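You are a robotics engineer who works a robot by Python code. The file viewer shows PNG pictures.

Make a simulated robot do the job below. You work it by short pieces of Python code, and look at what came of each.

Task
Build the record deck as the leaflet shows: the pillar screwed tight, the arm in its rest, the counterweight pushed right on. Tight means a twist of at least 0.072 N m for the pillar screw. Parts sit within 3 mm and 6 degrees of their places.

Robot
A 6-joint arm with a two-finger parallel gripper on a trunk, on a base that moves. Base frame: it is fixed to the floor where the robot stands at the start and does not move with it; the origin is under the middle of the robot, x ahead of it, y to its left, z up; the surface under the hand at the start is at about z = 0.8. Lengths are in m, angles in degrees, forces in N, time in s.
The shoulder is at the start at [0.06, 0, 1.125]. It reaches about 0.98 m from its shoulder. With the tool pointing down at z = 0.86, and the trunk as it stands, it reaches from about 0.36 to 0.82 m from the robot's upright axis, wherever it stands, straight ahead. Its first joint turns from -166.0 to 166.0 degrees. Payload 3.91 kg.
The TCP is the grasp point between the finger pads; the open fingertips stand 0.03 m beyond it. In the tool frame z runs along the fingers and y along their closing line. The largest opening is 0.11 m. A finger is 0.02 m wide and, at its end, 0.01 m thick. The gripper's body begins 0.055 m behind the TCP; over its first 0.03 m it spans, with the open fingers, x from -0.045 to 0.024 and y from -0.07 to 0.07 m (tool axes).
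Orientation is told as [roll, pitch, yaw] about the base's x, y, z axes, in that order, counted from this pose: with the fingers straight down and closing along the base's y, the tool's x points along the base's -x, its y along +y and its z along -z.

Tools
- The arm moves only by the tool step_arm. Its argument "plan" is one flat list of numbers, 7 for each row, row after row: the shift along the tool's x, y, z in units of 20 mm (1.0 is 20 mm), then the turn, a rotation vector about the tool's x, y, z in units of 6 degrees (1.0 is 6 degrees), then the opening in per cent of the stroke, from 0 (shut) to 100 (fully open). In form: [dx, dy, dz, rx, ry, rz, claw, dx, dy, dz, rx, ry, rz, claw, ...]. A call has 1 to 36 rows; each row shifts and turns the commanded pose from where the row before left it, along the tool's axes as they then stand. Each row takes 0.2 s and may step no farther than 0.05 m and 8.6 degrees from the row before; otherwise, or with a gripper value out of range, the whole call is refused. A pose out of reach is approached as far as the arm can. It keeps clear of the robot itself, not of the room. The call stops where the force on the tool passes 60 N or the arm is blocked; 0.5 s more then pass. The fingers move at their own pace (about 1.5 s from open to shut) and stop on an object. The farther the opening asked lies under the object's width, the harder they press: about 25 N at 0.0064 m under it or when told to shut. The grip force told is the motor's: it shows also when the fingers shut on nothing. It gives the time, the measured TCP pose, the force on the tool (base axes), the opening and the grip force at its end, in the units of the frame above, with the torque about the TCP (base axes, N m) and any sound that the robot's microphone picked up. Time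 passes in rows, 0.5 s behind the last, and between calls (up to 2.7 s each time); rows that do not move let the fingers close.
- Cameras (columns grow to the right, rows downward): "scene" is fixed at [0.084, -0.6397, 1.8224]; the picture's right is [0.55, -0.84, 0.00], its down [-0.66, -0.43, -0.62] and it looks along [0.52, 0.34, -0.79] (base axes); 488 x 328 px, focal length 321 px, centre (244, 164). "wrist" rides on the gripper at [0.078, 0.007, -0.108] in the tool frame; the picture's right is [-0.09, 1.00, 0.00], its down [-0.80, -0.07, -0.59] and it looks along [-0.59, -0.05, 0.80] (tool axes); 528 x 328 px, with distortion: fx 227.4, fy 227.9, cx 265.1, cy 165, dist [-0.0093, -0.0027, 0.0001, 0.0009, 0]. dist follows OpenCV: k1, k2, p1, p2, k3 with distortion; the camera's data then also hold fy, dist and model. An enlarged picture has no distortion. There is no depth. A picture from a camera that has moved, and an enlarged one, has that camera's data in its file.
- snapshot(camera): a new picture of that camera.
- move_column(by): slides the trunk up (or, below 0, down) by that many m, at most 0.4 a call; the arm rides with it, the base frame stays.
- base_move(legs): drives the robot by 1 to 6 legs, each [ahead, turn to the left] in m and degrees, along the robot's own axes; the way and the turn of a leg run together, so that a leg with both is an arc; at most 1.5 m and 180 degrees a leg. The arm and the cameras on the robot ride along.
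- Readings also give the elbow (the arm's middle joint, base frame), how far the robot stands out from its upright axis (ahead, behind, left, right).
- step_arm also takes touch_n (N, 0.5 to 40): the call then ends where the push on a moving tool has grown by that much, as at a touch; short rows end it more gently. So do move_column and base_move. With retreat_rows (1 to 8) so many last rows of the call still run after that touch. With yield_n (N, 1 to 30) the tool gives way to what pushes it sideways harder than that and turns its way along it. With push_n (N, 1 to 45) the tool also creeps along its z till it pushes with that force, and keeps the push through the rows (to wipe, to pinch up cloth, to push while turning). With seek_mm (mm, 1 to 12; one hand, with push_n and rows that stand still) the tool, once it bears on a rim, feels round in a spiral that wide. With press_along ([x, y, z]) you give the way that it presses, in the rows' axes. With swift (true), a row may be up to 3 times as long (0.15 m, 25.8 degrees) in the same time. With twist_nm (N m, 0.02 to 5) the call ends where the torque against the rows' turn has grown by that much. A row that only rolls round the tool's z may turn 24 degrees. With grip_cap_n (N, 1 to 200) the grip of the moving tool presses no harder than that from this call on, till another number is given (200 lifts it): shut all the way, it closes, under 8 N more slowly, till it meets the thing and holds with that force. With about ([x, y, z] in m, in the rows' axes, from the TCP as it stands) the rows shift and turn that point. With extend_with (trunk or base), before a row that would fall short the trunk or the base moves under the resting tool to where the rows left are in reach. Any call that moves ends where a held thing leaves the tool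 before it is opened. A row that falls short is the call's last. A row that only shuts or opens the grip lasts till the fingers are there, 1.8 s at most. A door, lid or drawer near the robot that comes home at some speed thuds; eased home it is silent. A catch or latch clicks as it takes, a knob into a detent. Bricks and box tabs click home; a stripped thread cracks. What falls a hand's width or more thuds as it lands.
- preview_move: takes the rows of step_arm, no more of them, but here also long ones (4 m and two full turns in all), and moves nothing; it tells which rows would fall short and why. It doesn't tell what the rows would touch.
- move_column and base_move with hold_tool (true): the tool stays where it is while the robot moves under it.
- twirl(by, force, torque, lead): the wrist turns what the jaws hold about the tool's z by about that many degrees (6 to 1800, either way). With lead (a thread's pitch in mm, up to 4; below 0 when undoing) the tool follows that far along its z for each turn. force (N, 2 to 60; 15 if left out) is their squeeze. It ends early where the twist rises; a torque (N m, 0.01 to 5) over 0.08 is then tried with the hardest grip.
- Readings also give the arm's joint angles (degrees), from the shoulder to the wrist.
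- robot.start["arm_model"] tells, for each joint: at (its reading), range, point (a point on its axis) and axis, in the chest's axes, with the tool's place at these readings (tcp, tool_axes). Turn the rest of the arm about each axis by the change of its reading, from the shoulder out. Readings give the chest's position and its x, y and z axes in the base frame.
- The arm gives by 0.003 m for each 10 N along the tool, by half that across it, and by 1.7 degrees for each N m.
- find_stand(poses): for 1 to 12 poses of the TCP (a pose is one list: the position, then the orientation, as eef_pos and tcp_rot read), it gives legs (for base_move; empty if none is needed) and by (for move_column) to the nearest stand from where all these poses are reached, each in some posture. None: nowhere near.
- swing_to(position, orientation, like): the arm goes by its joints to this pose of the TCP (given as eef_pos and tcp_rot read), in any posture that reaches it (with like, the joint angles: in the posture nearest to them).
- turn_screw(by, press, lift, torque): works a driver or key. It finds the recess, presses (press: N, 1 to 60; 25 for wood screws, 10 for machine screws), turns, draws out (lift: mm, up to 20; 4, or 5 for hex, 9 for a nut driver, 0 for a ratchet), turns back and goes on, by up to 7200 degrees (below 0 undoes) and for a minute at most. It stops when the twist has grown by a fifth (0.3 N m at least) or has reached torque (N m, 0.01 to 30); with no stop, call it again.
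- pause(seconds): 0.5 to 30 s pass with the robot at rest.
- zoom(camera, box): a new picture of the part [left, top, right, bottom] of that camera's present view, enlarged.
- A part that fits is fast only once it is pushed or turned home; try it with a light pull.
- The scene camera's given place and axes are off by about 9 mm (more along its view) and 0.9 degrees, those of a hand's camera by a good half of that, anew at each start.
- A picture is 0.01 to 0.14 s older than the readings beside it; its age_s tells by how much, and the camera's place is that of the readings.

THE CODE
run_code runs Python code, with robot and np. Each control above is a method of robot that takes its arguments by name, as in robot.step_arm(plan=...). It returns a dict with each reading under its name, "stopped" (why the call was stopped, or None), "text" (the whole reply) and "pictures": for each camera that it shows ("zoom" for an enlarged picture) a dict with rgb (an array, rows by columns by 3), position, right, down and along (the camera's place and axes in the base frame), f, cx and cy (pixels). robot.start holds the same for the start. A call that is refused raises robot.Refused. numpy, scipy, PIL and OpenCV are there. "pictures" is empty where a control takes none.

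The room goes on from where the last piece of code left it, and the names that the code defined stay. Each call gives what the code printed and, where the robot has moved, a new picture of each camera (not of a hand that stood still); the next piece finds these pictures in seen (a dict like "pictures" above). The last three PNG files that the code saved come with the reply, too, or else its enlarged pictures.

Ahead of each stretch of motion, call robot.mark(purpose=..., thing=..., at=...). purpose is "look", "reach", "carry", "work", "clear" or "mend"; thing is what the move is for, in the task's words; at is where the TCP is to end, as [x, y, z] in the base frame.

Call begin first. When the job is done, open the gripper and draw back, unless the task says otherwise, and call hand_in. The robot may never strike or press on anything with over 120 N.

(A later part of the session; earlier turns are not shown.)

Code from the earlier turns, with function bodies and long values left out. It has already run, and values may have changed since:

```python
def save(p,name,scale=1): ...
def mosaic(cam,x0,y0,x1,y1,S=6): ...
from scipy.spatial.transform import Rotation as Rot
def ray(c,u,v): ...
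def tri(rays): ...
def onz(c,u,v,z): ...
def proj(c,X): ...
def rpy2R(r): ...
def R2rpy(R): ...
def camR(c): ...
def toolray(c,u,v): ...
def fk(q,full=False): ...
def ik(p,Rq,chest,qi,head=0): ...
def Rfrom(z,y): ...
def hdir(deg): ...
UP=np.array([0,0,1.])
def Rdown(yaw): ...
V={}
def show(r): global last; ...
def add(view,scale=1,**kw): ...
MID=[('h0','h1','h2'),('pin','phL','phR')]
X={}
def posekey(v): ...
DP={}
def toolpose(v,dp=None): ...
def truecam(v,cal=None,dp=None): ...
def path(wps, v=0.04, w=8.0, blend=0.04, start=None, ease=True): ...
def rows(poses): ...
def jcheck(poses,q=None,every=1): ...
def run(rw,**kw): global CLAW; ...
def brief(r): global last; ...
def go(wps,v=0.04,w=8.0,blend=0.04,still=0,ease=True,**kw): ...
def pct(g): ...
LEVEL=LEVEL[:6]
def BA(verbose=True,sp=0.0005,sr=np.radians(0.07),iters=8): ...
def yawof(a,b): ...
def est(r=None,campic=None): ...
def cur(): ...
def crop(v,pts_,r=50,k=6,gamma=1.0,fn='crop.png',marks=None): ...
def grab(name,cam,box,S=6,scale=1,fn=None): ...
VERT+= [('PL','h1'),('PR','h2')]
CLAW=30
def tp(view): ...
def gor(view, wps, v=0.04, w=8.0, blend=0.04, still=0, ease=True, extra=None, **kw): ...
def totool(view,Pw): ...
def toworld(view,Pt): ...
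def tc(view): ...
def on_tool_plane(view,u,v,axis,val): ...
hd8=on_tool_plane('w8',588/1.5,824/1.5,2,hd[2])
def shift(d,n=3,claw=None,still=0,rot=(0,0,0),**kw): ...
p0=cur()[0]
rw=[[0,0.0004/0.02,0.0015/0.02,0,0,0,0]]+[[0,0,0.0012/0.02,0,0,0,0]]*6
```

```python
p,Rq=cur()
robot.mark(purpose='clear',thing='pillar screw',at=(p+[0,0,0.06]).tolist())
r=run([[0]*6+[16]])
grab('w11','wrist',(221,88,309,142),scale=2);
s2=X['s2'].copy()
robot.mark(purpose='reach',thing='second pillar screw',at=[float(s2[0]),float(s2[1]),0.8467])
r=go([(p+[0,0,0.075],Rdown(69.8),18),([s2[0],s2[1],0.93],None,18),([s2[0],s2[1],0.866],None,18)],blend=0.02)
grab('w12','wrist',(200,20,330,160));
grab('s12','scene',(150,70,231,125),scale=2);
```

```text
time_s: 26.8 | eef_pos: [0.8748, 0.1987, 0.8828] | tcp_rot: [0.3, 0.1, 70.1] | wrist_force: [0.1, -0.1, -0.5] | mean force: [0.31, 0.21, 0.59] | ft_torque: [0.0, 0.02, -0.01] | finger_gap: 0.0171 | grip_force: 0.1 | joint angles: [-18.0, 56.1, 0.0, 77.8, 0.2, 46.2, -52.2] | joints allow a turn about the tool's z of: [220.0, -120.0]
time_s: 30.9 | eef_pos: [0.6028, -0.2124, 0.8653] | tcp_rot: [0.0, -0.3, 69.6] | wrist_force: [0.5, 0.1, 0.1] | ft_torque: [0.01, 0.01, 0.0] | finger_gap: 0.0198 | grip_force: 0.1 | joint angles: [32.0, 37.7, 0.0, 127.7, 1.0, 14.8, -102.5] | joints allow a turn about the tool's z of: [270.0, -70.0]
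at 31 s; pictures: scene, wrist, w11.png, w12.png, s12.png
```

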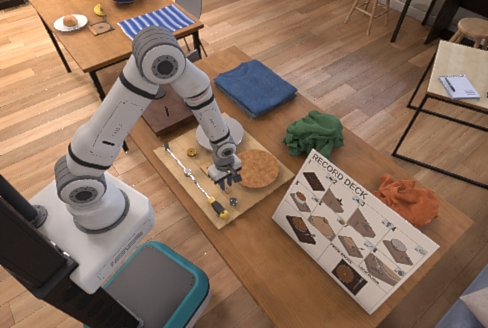

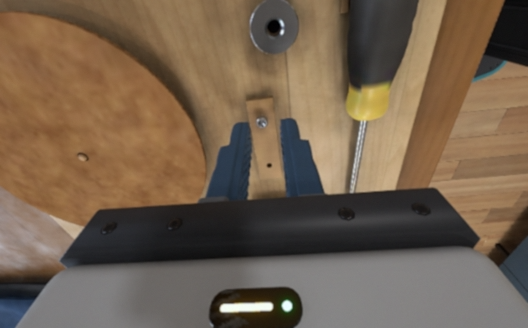

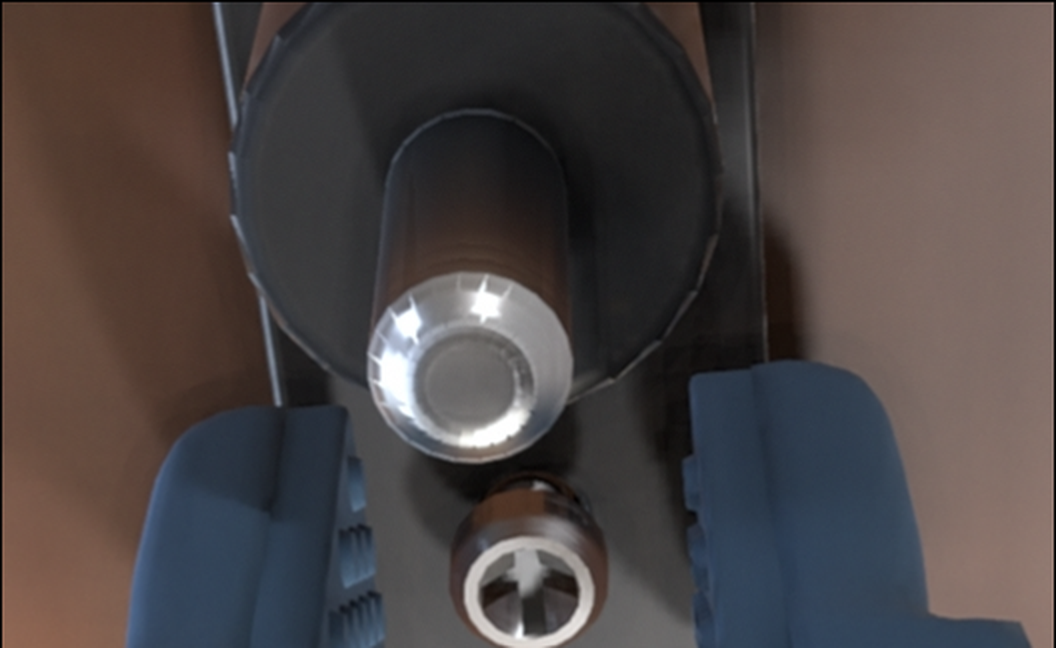

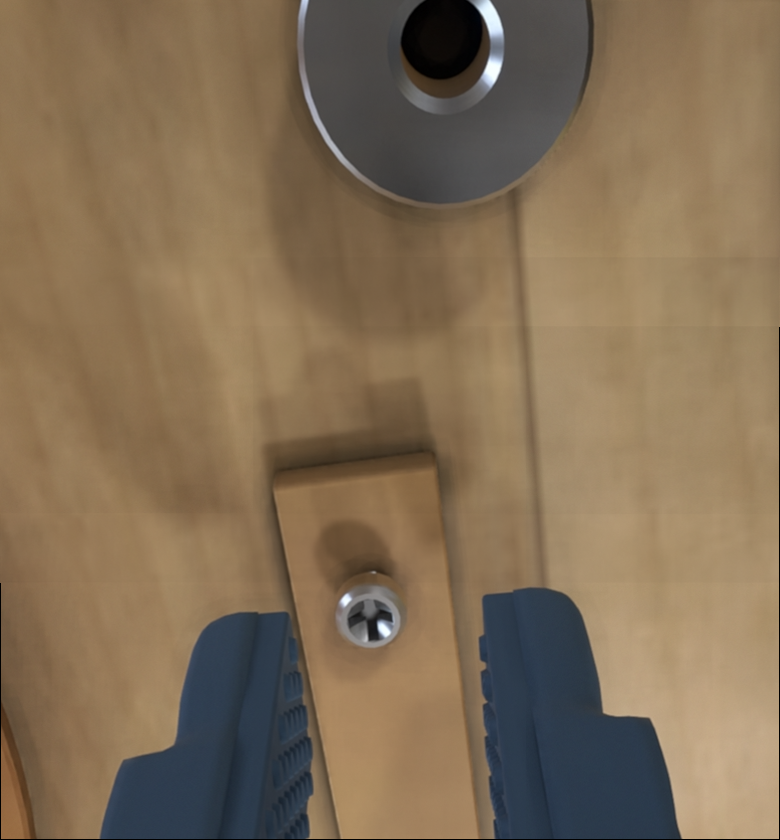

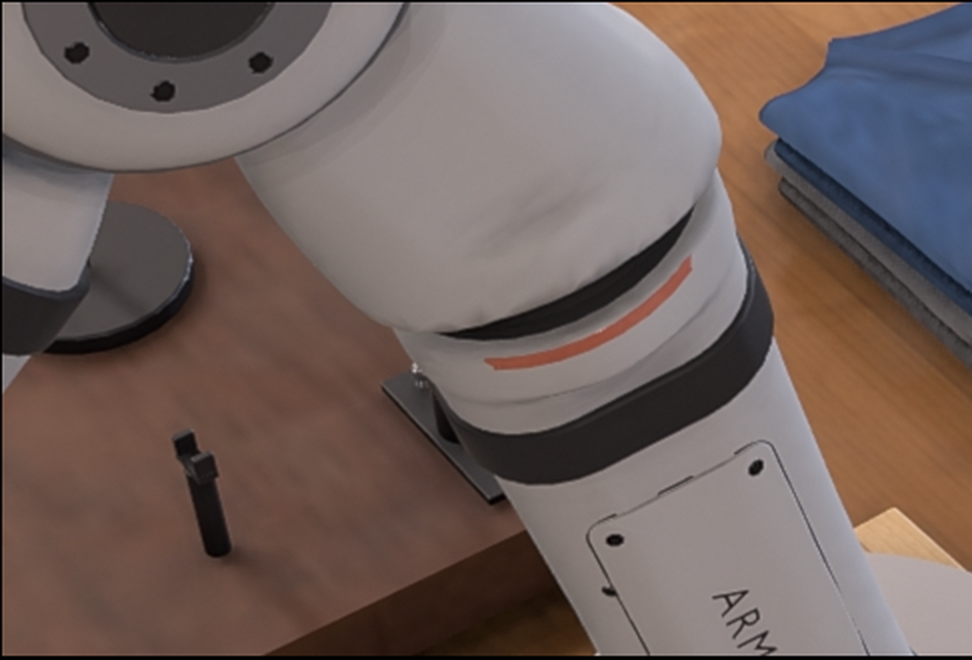

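```python
add('w12',1,s2=(370,621),sb3=(274,488),sb4=(436,469),cw=(446,46),fLp=(288,613),fRp=(483,595))
grab('w12b','wrist',(235,0,435,200));
BA(['s2','cw','sb3'])
s=totool('w12',onz(tc('w12'),370,621,X['s2'][2])); print(s, totool('w12',X['s2']))
# filter of the commanded pose
CMD=[cur()[0],rpy2R([-0.1,-0.2,69.5])]
def run(rw,**kw):
    global CLAW
    r=robot.step_arm(plan=[float(x) for row in rw for x in row],**kw); CLAW=rw[-1][6]; brief(r)
    p,Rq=CMD; ab=np.array(kw.get('about',[0,0,0]),float); n=len(rw)
    if r['stopped'] and 'row' in r['text']:
        import re; m=re.search(r'stopped in row (\d+)',r['text']); n=int(m.group(1)) if m else n
    for row in rw[:n]:
        R2=Rq@Rot.from_rotvec(np.radians(np.array(row[3:6])*6)).as_matrix(); p=p+Rq@ab+Rq@np.array(row[:3])*0.02-R2@ab; Rq=R2
    pm,Rm=est(); dr=Rot.from_matrix(Rm@Rq.T).as_rotvec()
    print('   meas-cmd mm',np.round((pm-p)*1e3,1),'deg',np.round(np.degrees(dr),2))
    special=r['stopped'] or any(k in kw for k in('push_n','yield_n','seek_mm'))
    kp=1.0 if special else 0.4; kr=1.0 if np.degrees(np.linalg.norm(dr))>1.5 else 0.2
    CMD[0]=p+kp*(pm-p); CMD[1]=Rot.from_rotvec(kr*dr).as_matrix()@Rq
    return r
def go(wps,v=0.04,w=8.0,blend=0.04,still=0,ease=True,extra=None,**kw):
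    rw=rows(path(wps,v,w,blend,start=tuple(CMD),ease=ease)); rw+=[[0]*6+[rw[-1][6]]]*still
    if extra: rw+=extra
    assert len(rw)<=36,len(rw)
    return run(rw,**kw)
```

```text
chi2 138 n 183
scene [-4.581   9.1044 -1.9767] [-0.1395  0.1591 -0.0554]
wrist [-2.7212  0.3056 -0.5628] [-0.0138 -0.2776  0.1037] sd [0.31 0.22 1.43] [0.08 0.07 0.06] f [0.0095 0.0291 0.0008]
  big w0 pc1 [-0.8  3.7]
  big w2 sb1 [-2.3  4.2]
s2 [ 0.6052 -0.2152  0.8222] [0.3 0.3 1.5]
cw [ 0.5721 -0.2663  0.825 ] [0.3 0.3 1.5]
sb3 [ 0.6099 -0.2323  0.8136] [0.3 0.3 1.5]
[ 0.001  -0.0027  0.0426] [ 0.0011 -0.0026  0.0426]
at 31 s; pictures: w12b.png
```

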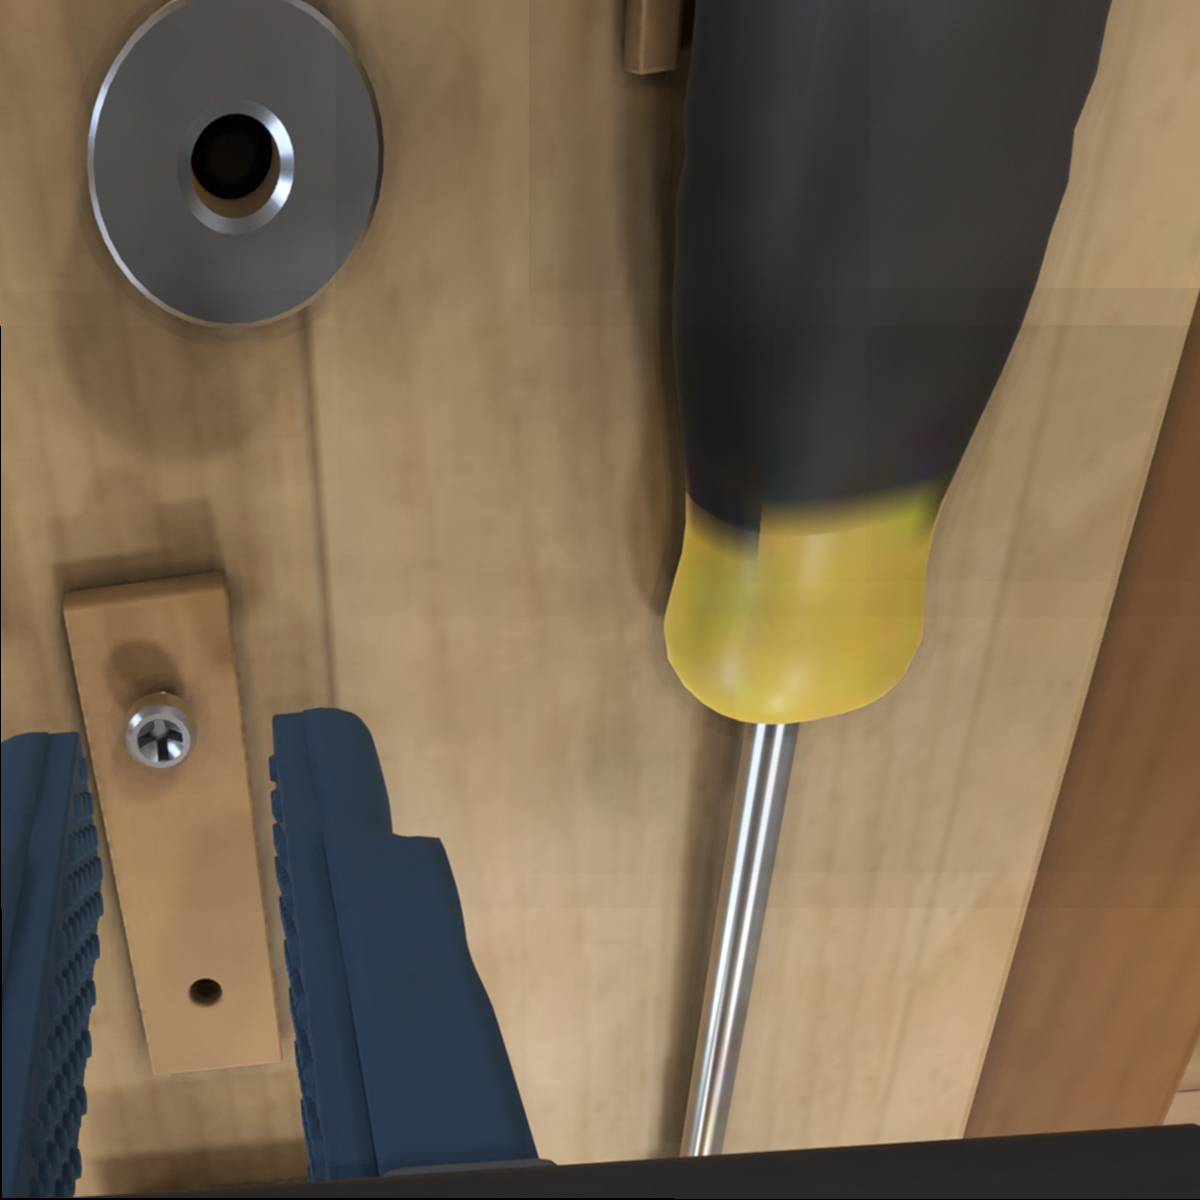

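```python
rw=[[0.0005/.02,-0.0013/.02,0.005/.02,0,0,0,17],[0.0004/.02,-0.0011/.02,0.008/.02,0,0,0,16],[0,0,0.005/.02,0,0,0,16],[0]*6+[0]]
r=run(rw)
grab('w13','wrist',(200,20,330,160));
```

```text
time_s: 32.5 | eef_pos: [0.6046, -0.2138, 0.8471] | tcp_rot: [0.0, -0.2, 69.6] | wrist_force: [-0.2, -1.0, 0.3] | ft_torque: [-0.01, -0.01, -0.01] | finger_gap: 0.0084 | grip_force: 12.9 | joint angles: [32.0, 40.5, 0.0, 126.7, 1.1, 12.9, -102.6] | joints allow a turn about the tool's z of: [270.0, -70.0]
   meas-cmd mm [ 0.3  0.  -0. ] deg [0.07 0.11 0.06]
at 33 s; pictures: scene, wrist, w13.png
```

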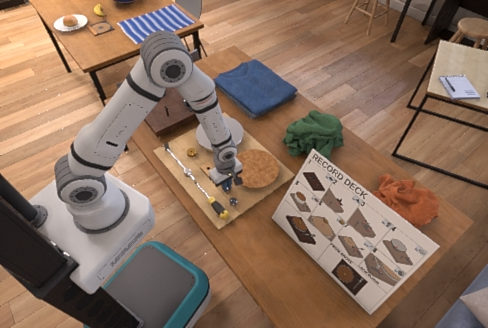

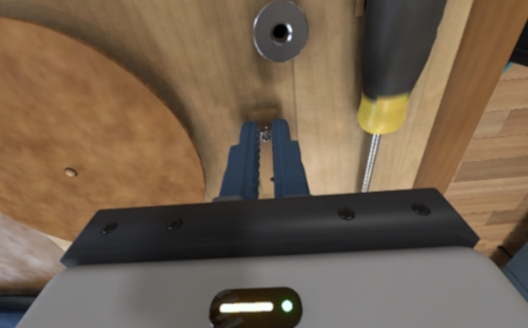

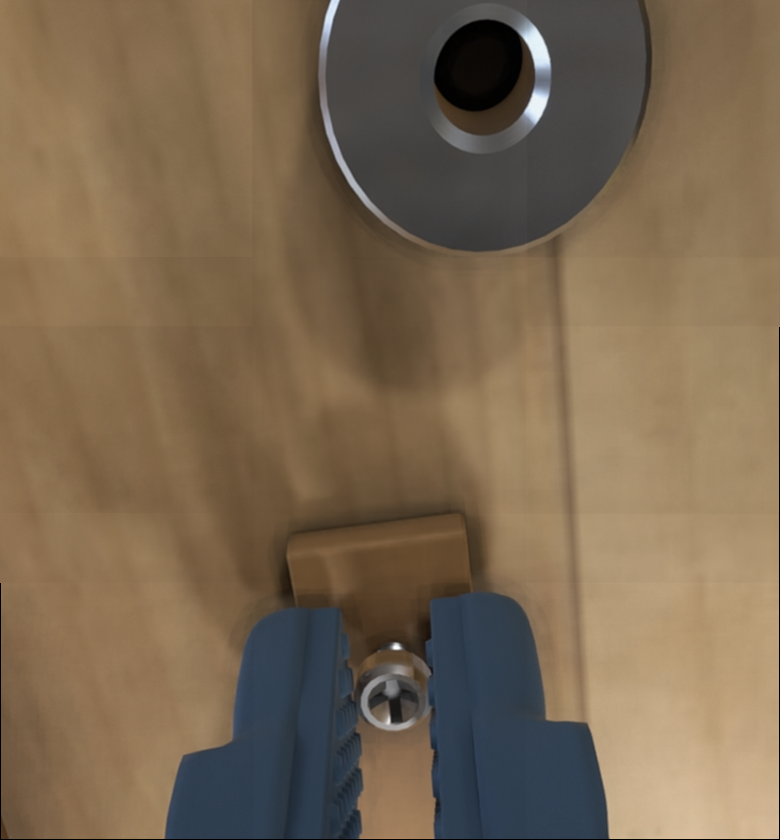

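```python
add('w13',1,cw=(487,79),sb3=(288,559),sb4=(466,531))
p=CMD[0].copy()
t=np.array([0.8530,0.1440,0.894])
robot.mark(purpose='carry',thing='second pillar screw',at=[0.853,0.144,0.882])
r=go([(p+[0,0,0.075],None,0),(t+[0,0,0.04],Rdown(69.8),0),(t,None,0)],blend=0.025,still=1)
grab('w14','wrist',(221,88,309,200),scale=1.8);
```

```text
time_s: 36.1 | eef_pos: [0.8521, 0.1441, 0.893] | tcp_rot: [0.1, 0.2, 70.2] | wrist_force: [-0.4, -1.1, -0.2] | ft_torque: [-0.01, 0.01, 0.02] | finger_gap: 0.0083 | grip_force: 13.3 | joint angles: [-13.7, 50.9, 0.0, 87.0, -0.2, 42.2, -56.3] | joints allow a turn about the tool's z of: [220.0, -110.0]
   meas-cmd mm [-0.5  0.  -0.6] deg [-0.16  0.12  0.37]
at 36 s; pictures: scene, wrist, w14.png
```

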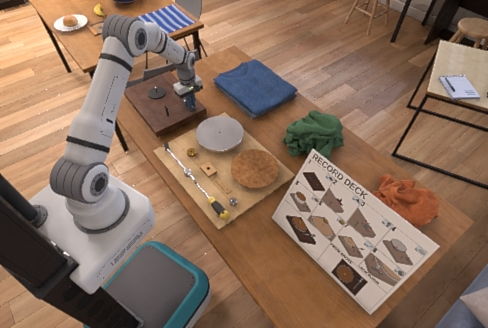

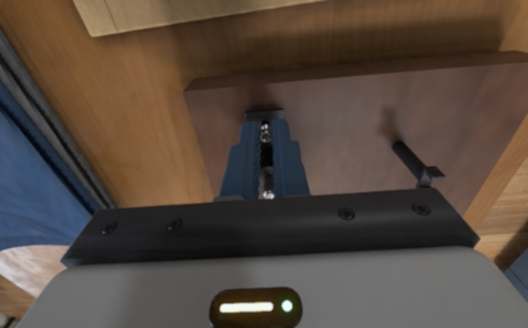

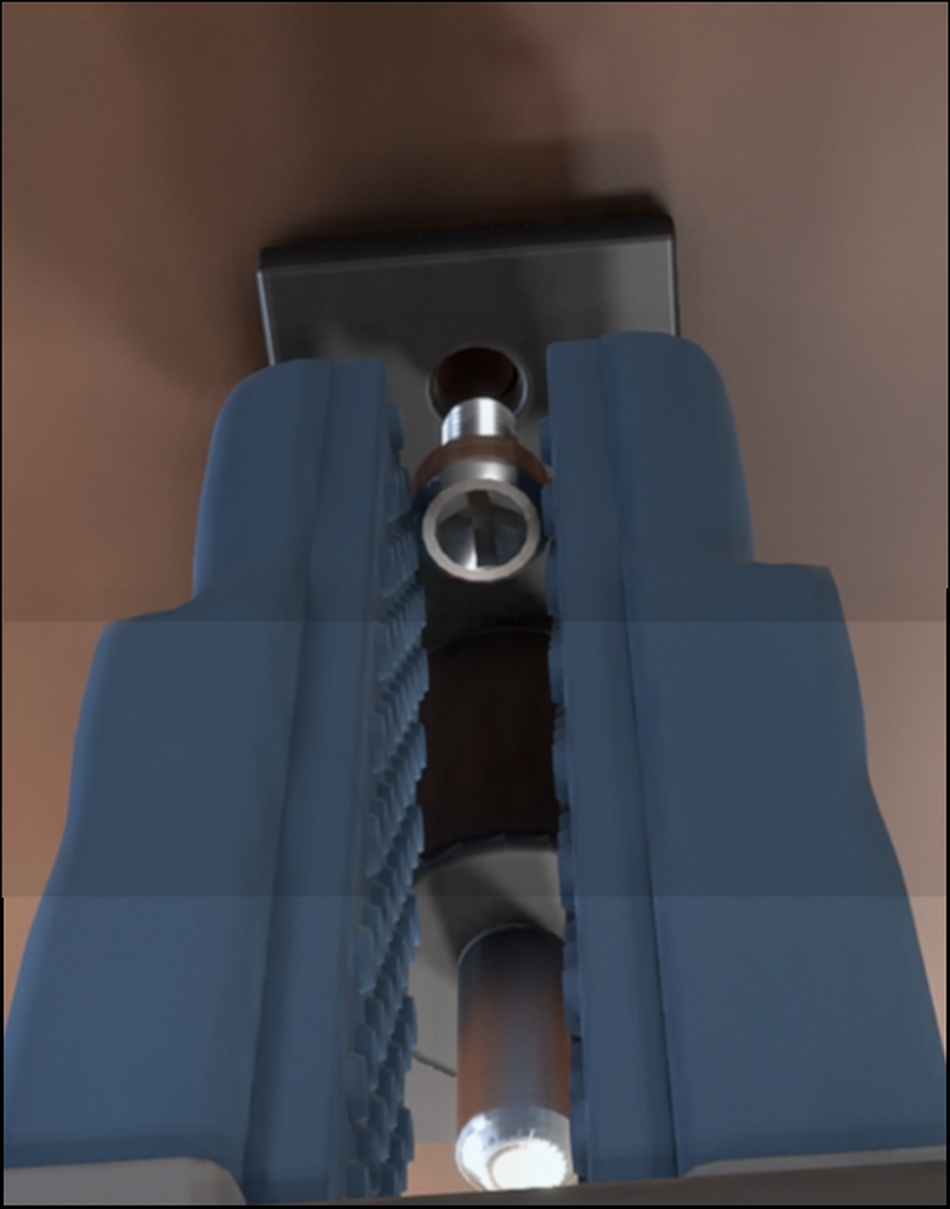

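```python
add('w14',1.8,PR=(478,388),P2=(675,233),P3=(259,270))
grab('w14b','wrist',(170,60,528,200),S=4);
BA(['PR','P2','P3'])
print('hole in tool',totool('w14',onz(tc('w14'),478/1.8,388/1.8,X['PR'][2])),totool('w14',X['PR']))
print('head',on_tool_plane('w14',481/1.8,531/1.8,2,0.0246),'tip',on_tool_plane('w14',480/1.8,428/1.8,2,0.0381))
```

```text
chi2 150 n 189
scene [-4.5042  9.2648 -2.4227] [-0.1288  0.1554 -0.0461]
wrist [-2.6875  0.2906 -0.6286] [-0.0145 -0.2755  0.1153] sd [0.31 0.22 1.43] [0.08 0.07 0.06] f [0.0095 0.0291 0.0008]
  big w0 pc1 [-0.8  3.7]
  big w2 sb1 [-2.4  4.3]
PR [0.8528 0.1439 0.8492] [0.3 0.3 1.5]
P2 [0.8366 0.1394 0.8491] [0.3 0.3 1.5]
P3 [0.8624 0.13   0.8492] [0.3 0.3 1.5]
hole in tool [-0.0002 -0.0002  0.044 ] [-0.0002 -0.0001  0.044 ]
head [-0.0004 -0.      0.0246] tip [-0.0002 -0.      0.0381]
at 36 s; pictures: w14b.png
```

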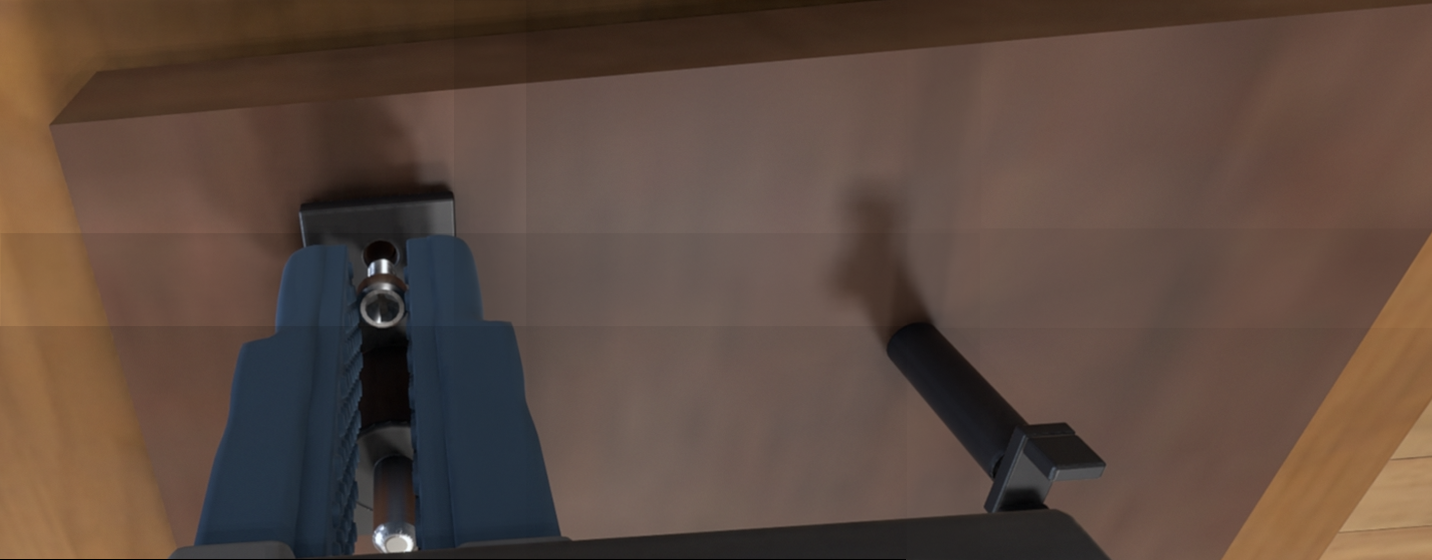

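```python
add('w14b',1,pB=(52,124),pBb=(98,72))
p0=cur()[0]
rw=[[0,-0.0001/0.02,0.0025/0.02,0,0,0,0]]*2+[[0,0,0.0012/0.02,0,0,0,0]]*6
r=run(rw,touch_n=2.5); print(cur()[0]-p0)
grab('w15','wrist',(221,88,309,142),scale=2);
```

```text
time_s: 38.4 | eef_pos: [0.8537, 0.1434, 0.8814] | tcp_rot: [0.0, 0.1, 70.1] | wrist_force: [-0.4, 0.4, 2.0] | ft_torque: [0.0, 0.02, -0.02] | finger_gap: 0.0083 | grip_force: 13.0 | joint angles: [-13.7, 52.1, 0.0, 86.8, -0.2, 41.2, -56.4] | joints allow a turn about the tool's z of: [220.0, -110.0] | stopped in row 8: the force on the tool changed by as much as was asked; the commanded pose now lies on the row's line, as far along as the tool got
   meas-cmd mm [ 0.4 -0.3  0.2] deg [-0.09  0.03  0.3 ]
[ 0.0008 -0.0004 -0.0117]
at 38 s; pictures: scene, wrist, w15.png
```

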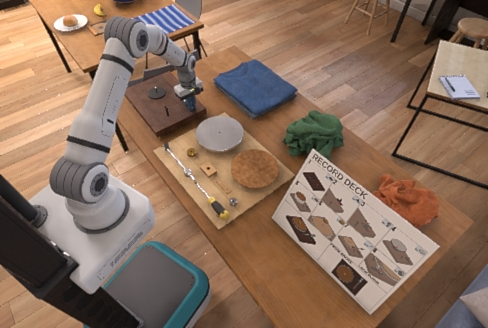

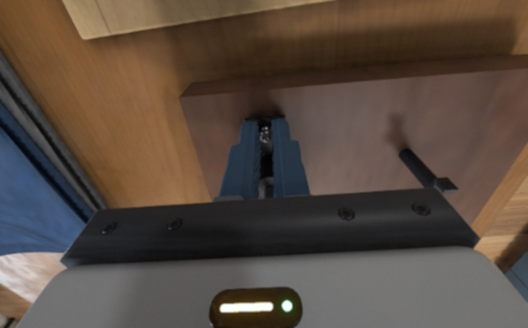

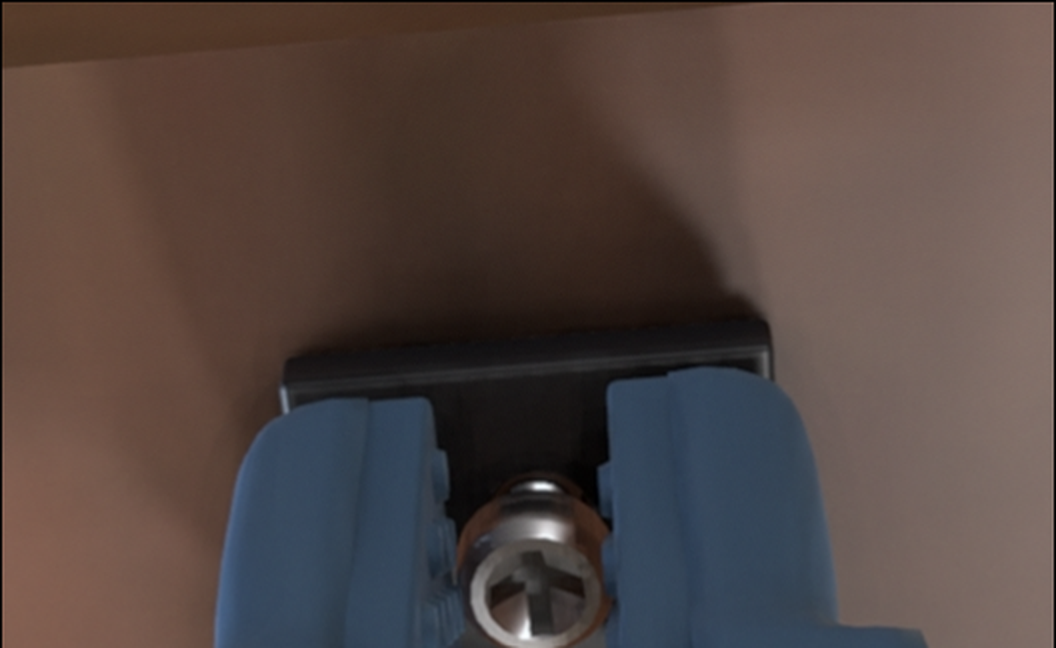

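```python
def plane(view,a,b,sc=1):
    c=tc(view); o,d1=ray(c,a[0]/sc,a[1]/sc); _,d2=ray(c,b[0]/sc,b[1]/sc); n=np.cross(d1,d2); n/=np.linalg.norm(n); return n,n@o
pl=[plane('w0',(500,350),(822,414)),plane('w6c',(308,311),(213,942)),plane('w12b',(771,725),(703,1155)),plane('s0P',(665,889),(541,755),1.6)]
B=hdir(72.1); A_=hdir(-17.9)
def online(pl,dirv,val):
    M=np.array([n for n,_ in pl]+[dirv*100]); b=np.array([d for _,d in pl]+[val*100]); x=np.linalg.lstsq(M,b,rcond=None)[0]; return x,(M@x-b)[:-1]*1e3
bt=X['dtip']@B
a1,e1=online(pl,B,bt); a2,e2=online(pl,B,bt-0.1); print(a1,e1,a2,e2)
ax=(a1-a2)/np.linalg.norm(a1-a2); print('axis',ax,np.degrees(np.arctan2(ax[1],ax[0])),np.degrees(np.arcsin(ax[2])))
def rad(view,u,v,sc=1):
    o,d=ray(tc(view),u/sc,v/sc); n=np.cross(d,ax); n/=np.linalg.norm(n); r=(o-a1)@n
    s=np.linalg.lstsq(np.stack([ax,-d],1),o-a1,rcond=None)[0][0]; return round(-s*1e3,1),round(r*1e3,1)
print('w0 top',[rad('w0',*q) for q in [(60,262),(72,225),(110,209),(145,215),(200,224),(260,236),(330,257),(395,282),(440,290),(480,296),(500,320)]])
print('w0 bot',[rad('w0',*q) for q in [(62,295),(80,332),(130,347),(200,359),(260,370),(320,378),(380,380),(430,388),(470,396),(495,380)]])
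print('w12b L',[rad('w12b',*q) for q in [(697,0),(685,110),(677,220),(673,330),(688,490),(665,630)]])
print('w12b R',[rad('w12b',*q) for q in [(1110,0),(1076,130),(1068,185),(1020,335),(945,500),(922,635)]])
print('scene L',[rad('s0P',*q,1.6) for q in [(649,910),(683,965),(715,1020),(763,1065),(785,1097),(815,1100)]])
print('scene R',[rad('s0P',*q,1.6) for q in [(700,882),(725,915),(775,952),(825,1008),(854,1040),(845,1085)]])
print('chock',onz(tc('w0'),204,208,0.812),onz(tc('w0'),249,228,0.812),onz(tc('w12b'),626,72,0.812),onz(tc('w12b'),676,68,0.812))
print('board z',X['c1'][2],'dhole',X['dhole'])
sc=grab('s15','scene',(190,180,271,235),scale=2.5)
```

```text
[ 0.5673 -0.0906  0.8153] [-0.4525  0.0296 -0.0903  0.4972] [ 0.5366 -0.1857  0.8207] [ 0.3343  0.0746 -0.0285 -0.3689]
axis [ 0.3063  0.9504 -0.0542] 72.13833659811178 -3.104480133605589
w0 top [(np.float64(208.5), np.float64(-1.3)), (np.float64(205.8), np.float64(-10.7)), (np.float64(197.0), np.float64(-16.2)), (np.float64(189.0), np.float64(-16.4)), (np.float64(176.2), np.float64(-16.9)), (np.float64(162.0), np.float64(-16.9)), (np.float64(145.1), np.float64(-15.2)), (np.float64(129.1), np.float64(-12.2)), (np.float64(118.0), np.float64(-12.4)), (np.float64(108.0), np.float64(-12.9)), (np.float64(102.5), np.float64(-7.9))]
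w0 bot [(np.float64(207.8), np.float64(6.5)), (np.float64(203.2), np.float64(14.7)), (np.float64(191.4), np.float64(16.2)), (np.float64(174.8), np.float64(16.0)), (np.float64(160.3), np.float64(16.0)), (np.float64(145.6), np.float64(15.2)), (np.float64(131.0), np.float64(12.9)), (np.float64(118.4), np.float64(12.6)), (np.float64(108.2), np.float64(12.8)), (np.float64(102.4), np.float64(7.5))]
w12b L [(np.float64(172.4), np.float64(15.9)), (np.float64(163.9), np.float64(16.1)), (np.float64(154.5), np.float64(16.0)), (np.float64(144.2), np.float64(15.4)), (np.float64(127.2), np.float64(12.4)), (np.float64(110.4), np.float64(13.4))]
w12b R [(np.float64(169.1), np.float64(-17.3)), (np.float64(159.7), np.float64(-17.2)), (np.float64(155.5), np.float64(-17.6)), (np.float64(142.8), np.float64(-16.6)), (np.float64(126.4), np.float64(-13.4)), (np.float64(111.2), np.float64(-14.1))]
scene L [(np.float64(99.8), np.float64(-9.4)), (np.float64(127.8), np.float64(-13.6)), (np.float64(154.5), np.float64(-18.3)), (np.float64(181.9), np.float64(-16.1)), (np.float64(197.7), np.float64(-17.9)), (np.float64(206.8), np.float64(-10.6))]
scene R [(np.float64(105.9), np.float64(11.9)), (np.float64(124.0), np.float64(10.4)), (np.float64(150.4), np.float64(14.8)), (np.float64(182.0), np.float64(14.4)), (np.float64(199.7), np.float64(14.3)), (np.float64(210.5), np.float64(1.0))]
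chock [ 0.4959 -0.2548  0.812 ] [ 0.5016 -0.2454  0.812 ] [ 0.5343 -0.2554  0.812 ] [ 0.5298 -0.2536  0.812 ]
board z 0.8069819905870043 dhole [ 0.5055 -0.2703  0.841 ]
at 38 s; pictures: s15.png
```

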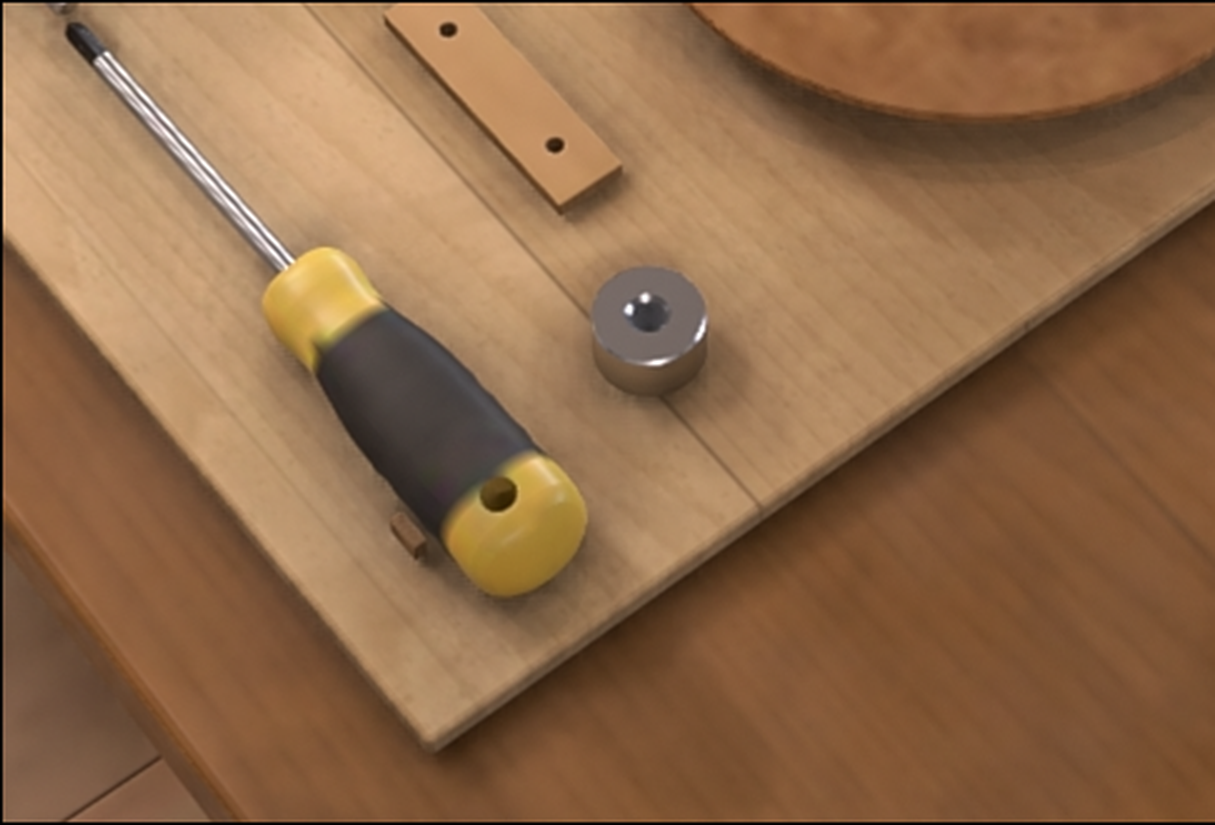

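```python
DA1=a1.copy(); DAX=ax.copy()
def Dpt(s): return DA1-DAX*s
Bd=hdir(72.14); Ad=hdir(-17.86)
def Rtilt(fwd,alpha):
    z=fwd*np.cos(np.radians(alpha))-UP*np.sin(np.radians(alpha)); y=np.cross(fwd,UP); return Rfrom(z,y)
Rg=Rtilt(Bd,20); print(Rg)
Cg=Dpt(0.158); Cg[2]=0.8235; Tg=Cg-0.017*Rg[:,2]; print(Cg,Tg)
pre=Tg-0.07*Rg[:,2]+[0,0,0.004]
p=CMD[0].copy(); CLAW=16
wps=[(p+[0,0,0.08],None,18),([0.68,-0.08,0.99],Rdown(-25),30),([0.53,-0.29,0.95],Rtilt(hdir(80),60),42),(pre,Rg,42)]
ps=path(wps,start=tuple(CMD),w=8.4,blend=0.04); print(len(ps)); Q=jcheck(ps); print(Q[::3].round(0))
print(robot.preview_move(plan=[float(x) for r_ in rows(ps)[:36] for x in r_])['text'])
```

```text
[[ 0.1049  0.9518  0.2882]
 [ 0.3255 -0.3067  0.8944]
 [ 0.9397 -0.     -0.342 ]]
[ 0.5189 -0.2407  0.8235] [ 0.514  -0.2559  0.8293]
31
q min [-13.7  22.8  86.8  -0.1  34.5 -56.3   0. ] max [ 70.7  64.1 124.5  34.6  85.2  21.5   0. ] maxstep [5.  6.3 4.6 4.  6.7 6.7 0. ] end [70.7 64.1 97.1 34.6 85.2 11.2  0. ]
[[-14.  52.  87.  -0.  41. -56.   0.]
 [-13.  45.  88.  -0.  47. -55.   0.]
 [ -9.  38.  99.  -0.  43. -36.   0.]
 [ -3.  32. 110.  -0.  39. -17.   0.]
 [  4.  26. 118.  -0.  36.   1.   0.]
 [ 13.  23. 124.   3.  35.  14.   0.]
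 [ 28.  25. 124.  14.  40.  13.   0.]
 [ 43.  28. 122.  21.  46.  16.   0.]
 [ 56.  35. 117.  25.  54.  22.   0.]
 [ 66.  51. 107.  32.  72.  13.   0.]
 [ 71.  64.  97.  35.  85.  11.   0.]]
every row is in reach
at 38 s; pictures: scene, wrist
```

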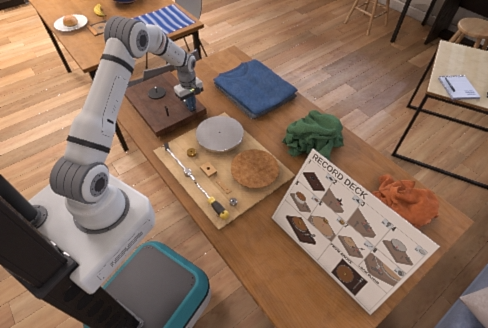

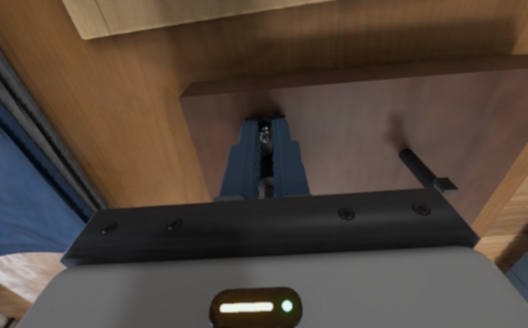

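```python
robot.mark(purpose='clear',thing='second pillar screw',at=(CMD[0]+[0,0,0.06]).tolist())
r=run([[0]*6+[16]])
grab('w16','wrist',(221,100,309,154),scale=1.5);
robot.mark(purpose='reach',thing='screwdriver',at=Tg.tolist())
r=go(wps,w=8.4,blend=0.04)
grab('w17','wrist',(130,0,400,200),S=5);
grab('s17','scene',(185,175,285,290),scale=1.8);
```

```text
time_s: 39.0 | eef_pos: [0.8539, 0.1434, 0.881] | tcp_rot: [0.0, 0.2, 70.1] | wrist_force: [-0.1, 0.2, 0.9] | mean force: [-0.4, -0.13, 0.78] | ft_torque: [0.03, -0.01, 0.0] | finger_gap: 0.0173 | grip_force: 0.1 | joint angles: [-13.7, 52.1, 0.0, 86.7, -0.2, 41.2, -56.4] | joints allow a turn about the tool's z of: [220.0, -110.0]
   meas-cmd mm [0.5 0.1 0. ] deg [-0.11 -0.01  0.24]
time_s: 45.4 | eef_pos: [0.4933, -0.3194, 0.8586] | tcp_rot: [0.6, 69.9, -107.3] | wrist_force: [1.1, 0.6, -0.9] | ft_torque: [0.04, 0.0, -0.01] | finger_gap: 0.0461 | grip_force: 0.0 | joint angles: [70.9, 63.9, 0.0, 97.1, 34.6, 85.3, 11.1] | joints allow a turn about the tool's z of: [160.0, -180.0]
   meas-cmd mm [-0.4 -1.   1.6] deg [-0.19 -0.18 -0.02]
at 45 s; pictures: scene, wrist, w16.png, w17.png, s17.png
```

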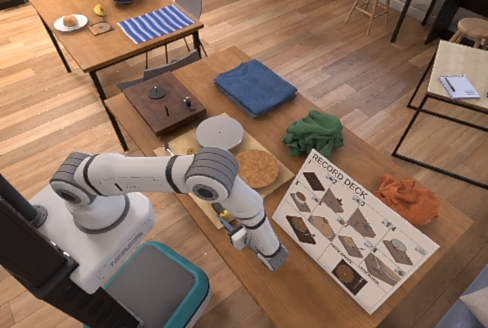

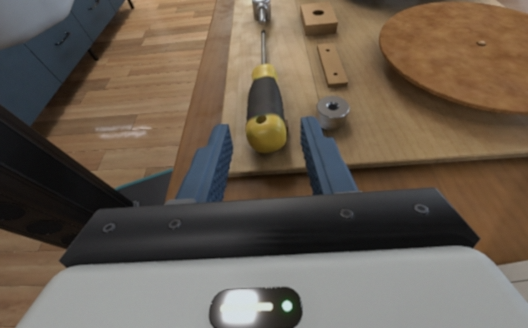

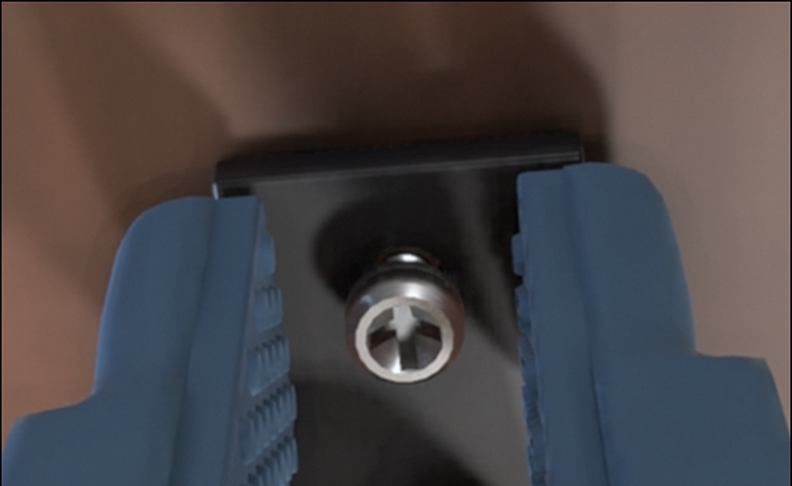

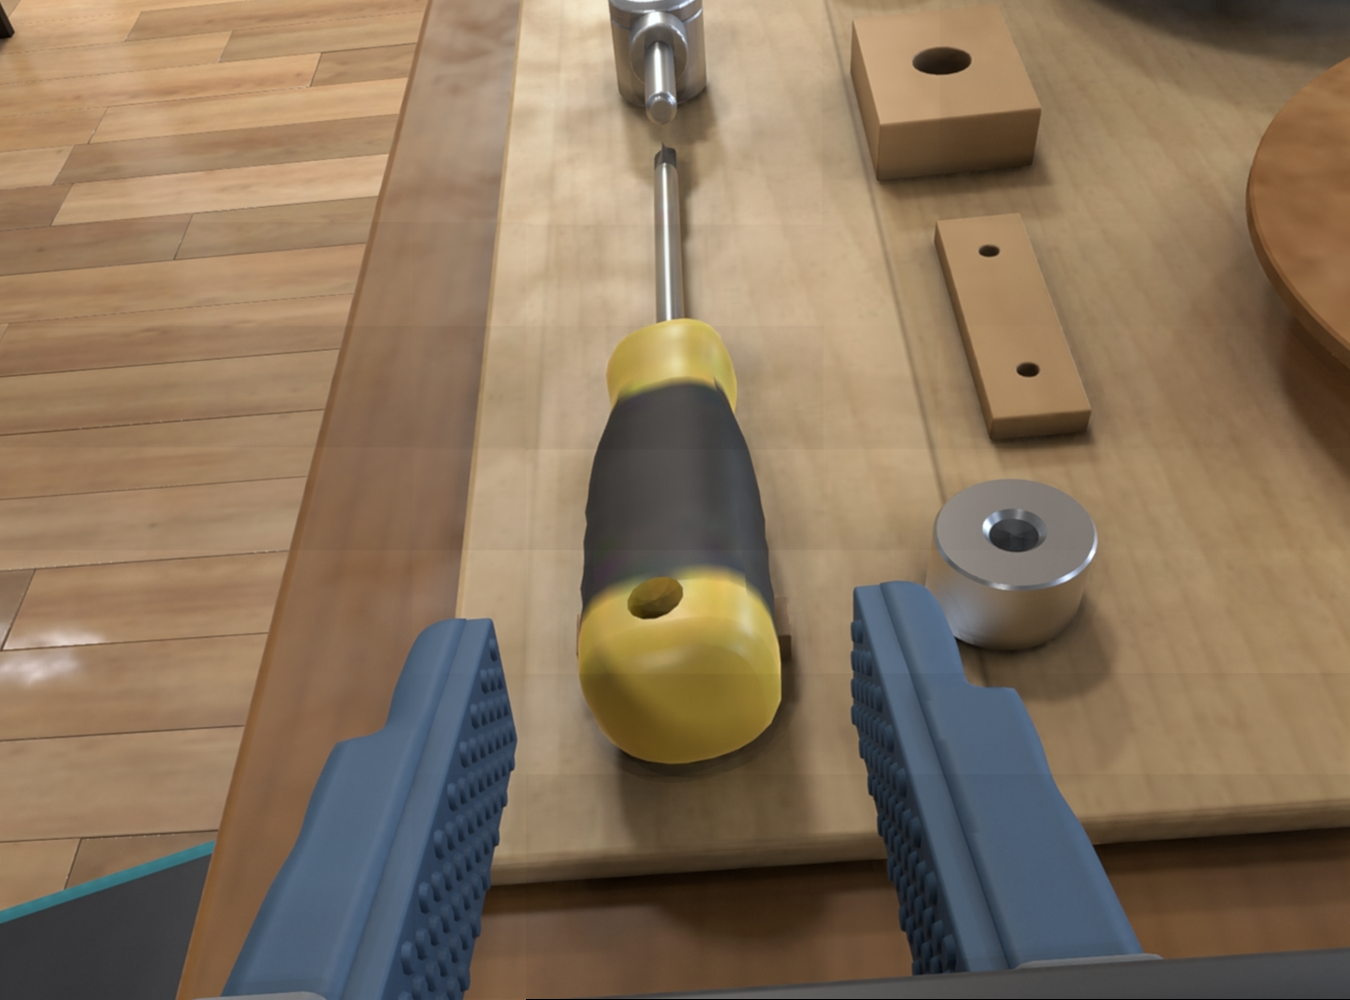

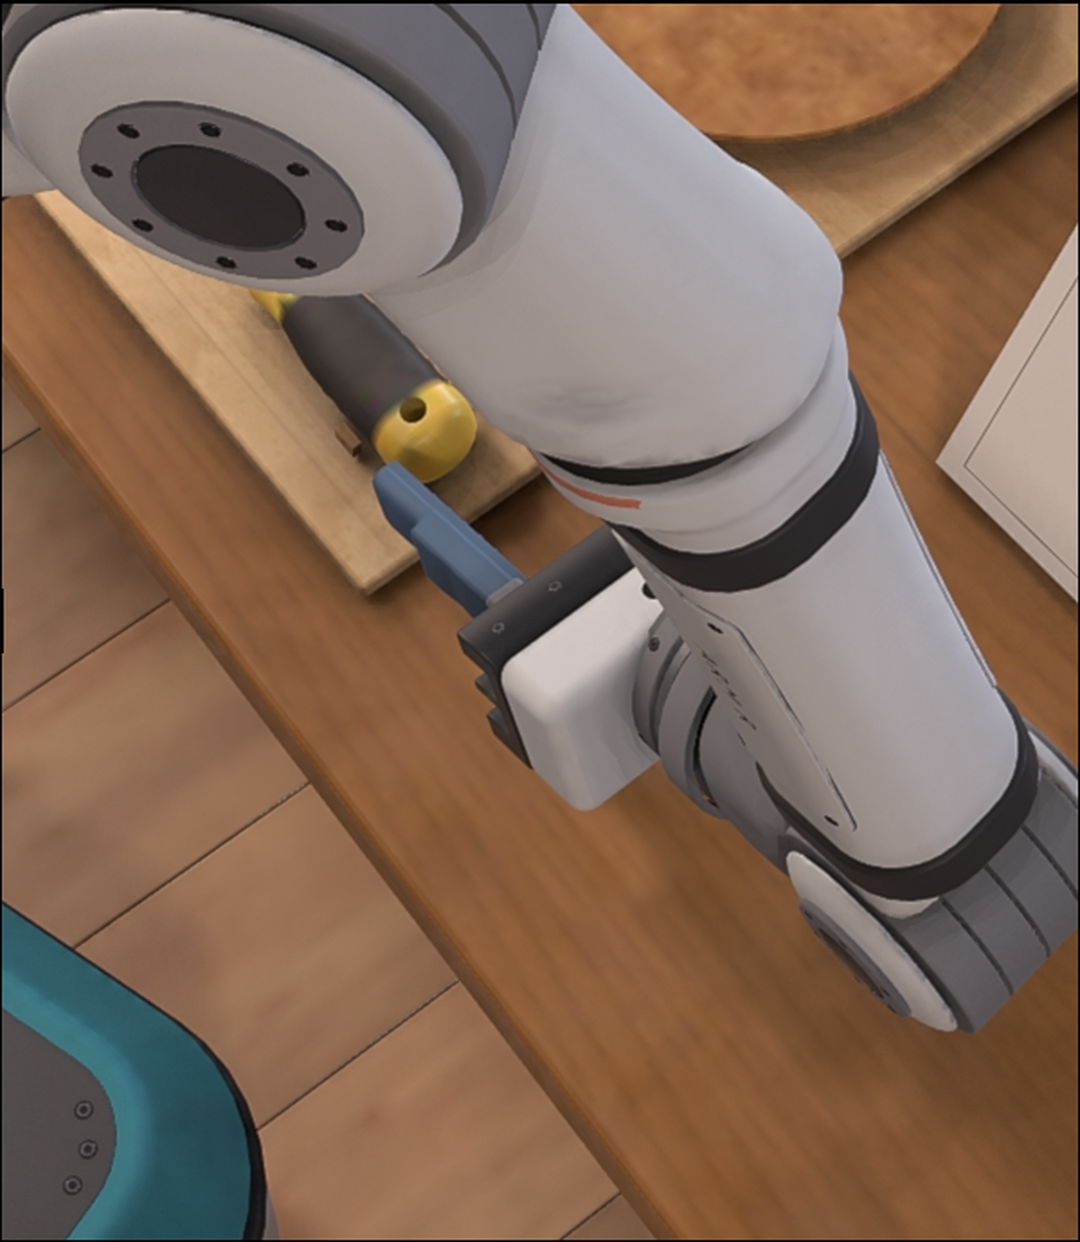

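```python
add('w17',1,stub=(660,109),cw=(1014,530),dhole=(655,597),sb1=(937,221),sb2=(1019,213),sb3=(1089,410),sb4=(992,419),sh1=(989,251),sh2=(1028,370),st0=(942,61),st1=(880,124),st2=(1040,108),st1b=(879,178),fLp=(490,619),fLm=(516,738),fRp=(855,588))
add('w12b',1,sh1=(205,992),sb1=(281,1061),sb2=(156,1074)); add('s15',2.5,sh1=(448,29),sh2=(555,145),sb4=(562,205),sb3=(622,166))
add('w6',1,st0=(634,915),st2=(481,786))
LEVEL[5]+=['sh1','sh2']; LEVEL.append(['st0','st1','st2']); VERT.append(('st1','st1b')); LEVEL[1].append('st1b')
X['st1']=np.array([.617,-.12,.821]); X['st1b']=np.array([.617,-.12,.806])
grab('w17b','wrist',(365,0,528,130));
grab('s17b','scene',(115,65,215,140),scale=2);
BA(['cw','dhole','c1','st0','st1','st2','st1b','sh1','sh2','stub','dtip','PL','PR','mat','plat','pB'])
print(DP[posekey(V['w17'])]*1e3,tp('w17')[0],R2rpy(tp('w17')[1]),R2rpy(Rg))
pl=[plane('w0',(500,350),(822,414)),plane('w6c',(308,311),(213,942)),plane('w12b',(771,725),(703,1155)),plane('s0P',(665,889),(541,755),1.6),plane('w17',(672,320),(665,166))]
a1,e1=online(pl,B,bt); a2,e2=online(pl,B,bt-0.1); print(a1,e1,a2,e2)
print('handle centre in tool', totool('w17',Cg), 'sides',[rad('w17',*q) for q in [(580,660),(781,680),(584,540),(766,530),(678,763)]])
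```

```text
chi2 173 n 216
scene [-5.3687  9.9158 -3.3706] [-0.1054  0.2026 -0.0725]
wrist [-2.4826  0.4689  0.1321] [-0.0784 -0.3327  0.1119] sd [0.27 0.19 0.63] [0.07 0.06 0.05] f [0.0095 0.0299 0.0009]
  big w0 pc1 [-0.8  3.8]
  big w2 sb1 [-2.4  5.4]
  big w7b fLp [-3.7 -0.3]
cw [ 0.5719 -0.2663  0.8244] [0.3 0.3 0.6]
dhole [ 0.5055 -0.2705  0.84  ] [0.3 0.4 0.6]
c1 [ 0.4586 -0.283   0.8069] [0.4 0.5 0.7]
st0 [ 0.6421 -0.1009  0.8212] [0.4 0.6 0.7]
st1 [ 0.6154 -0.1211  0.821 ] [0.5 0.9 0.7]
st2 [ 0.6519 -0.1346  0.8212] [0.4 0.5 0.7]
st1b [ 0.6155 -0.1211  0.807 ] [0.5 0.9 0.7]
sh1 [ 0.6192 -0.1722  0.8131] [0.3 0.4 0.6]
sh2 [ 0.6054 -0.215   0.8131] [0.4 0.5 0.6]
stub [ 0.5671 -0.0927  0.8248] [0.3 0.4 0.6]
dtip [ 0.5674 -0.0906  0.8131] [0.3 0.4 0.7]
PL [0.8736 0.2002 0.8486] [0.3 0.3 0.7]
PR [0.8528 0.1439 0.8486] [0.3 0.3 0.7]
mat [ 0.7393 -0.2533  0.8309] [0.5 0.3 0.8]
plat [ 0.8104 -0.0349  0.8395] [0.4 0.4 0.7]
pB [0.8945 0.0988 0.8453] [0.4 0.3 0.7]
[-0.0815  0.1679 -0.0294 -0.0649  0.7677  0.1075] [ 0.4934 -0.3194  0.8588] [   0.5367   69.8551 -107.3652] [   0.     70.   -107.86]
[ 0.5674 -0.0906  0.8144] [-0.4059  0.0092  0.0171  0.5267 -0.1517] [ 0.5367 -0.1858  0.8198] [ 0.3931  0.0483  0.1001 -0.339  -0.1773]
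handle centre in tool [-0.0047  0.      0.0898] sides [(np.float64(191.5), np.float64(-17.5)), (np.float64(197.5), np.float64(15.1)), (np.float64(161.5), np.float64(-17.5)), (np.float64(160.6), np.float64(15.4)), (np.float64(212.3), np.float64(-2.0))]
at 45 s; pictures: w17b.png, s17b.png
```

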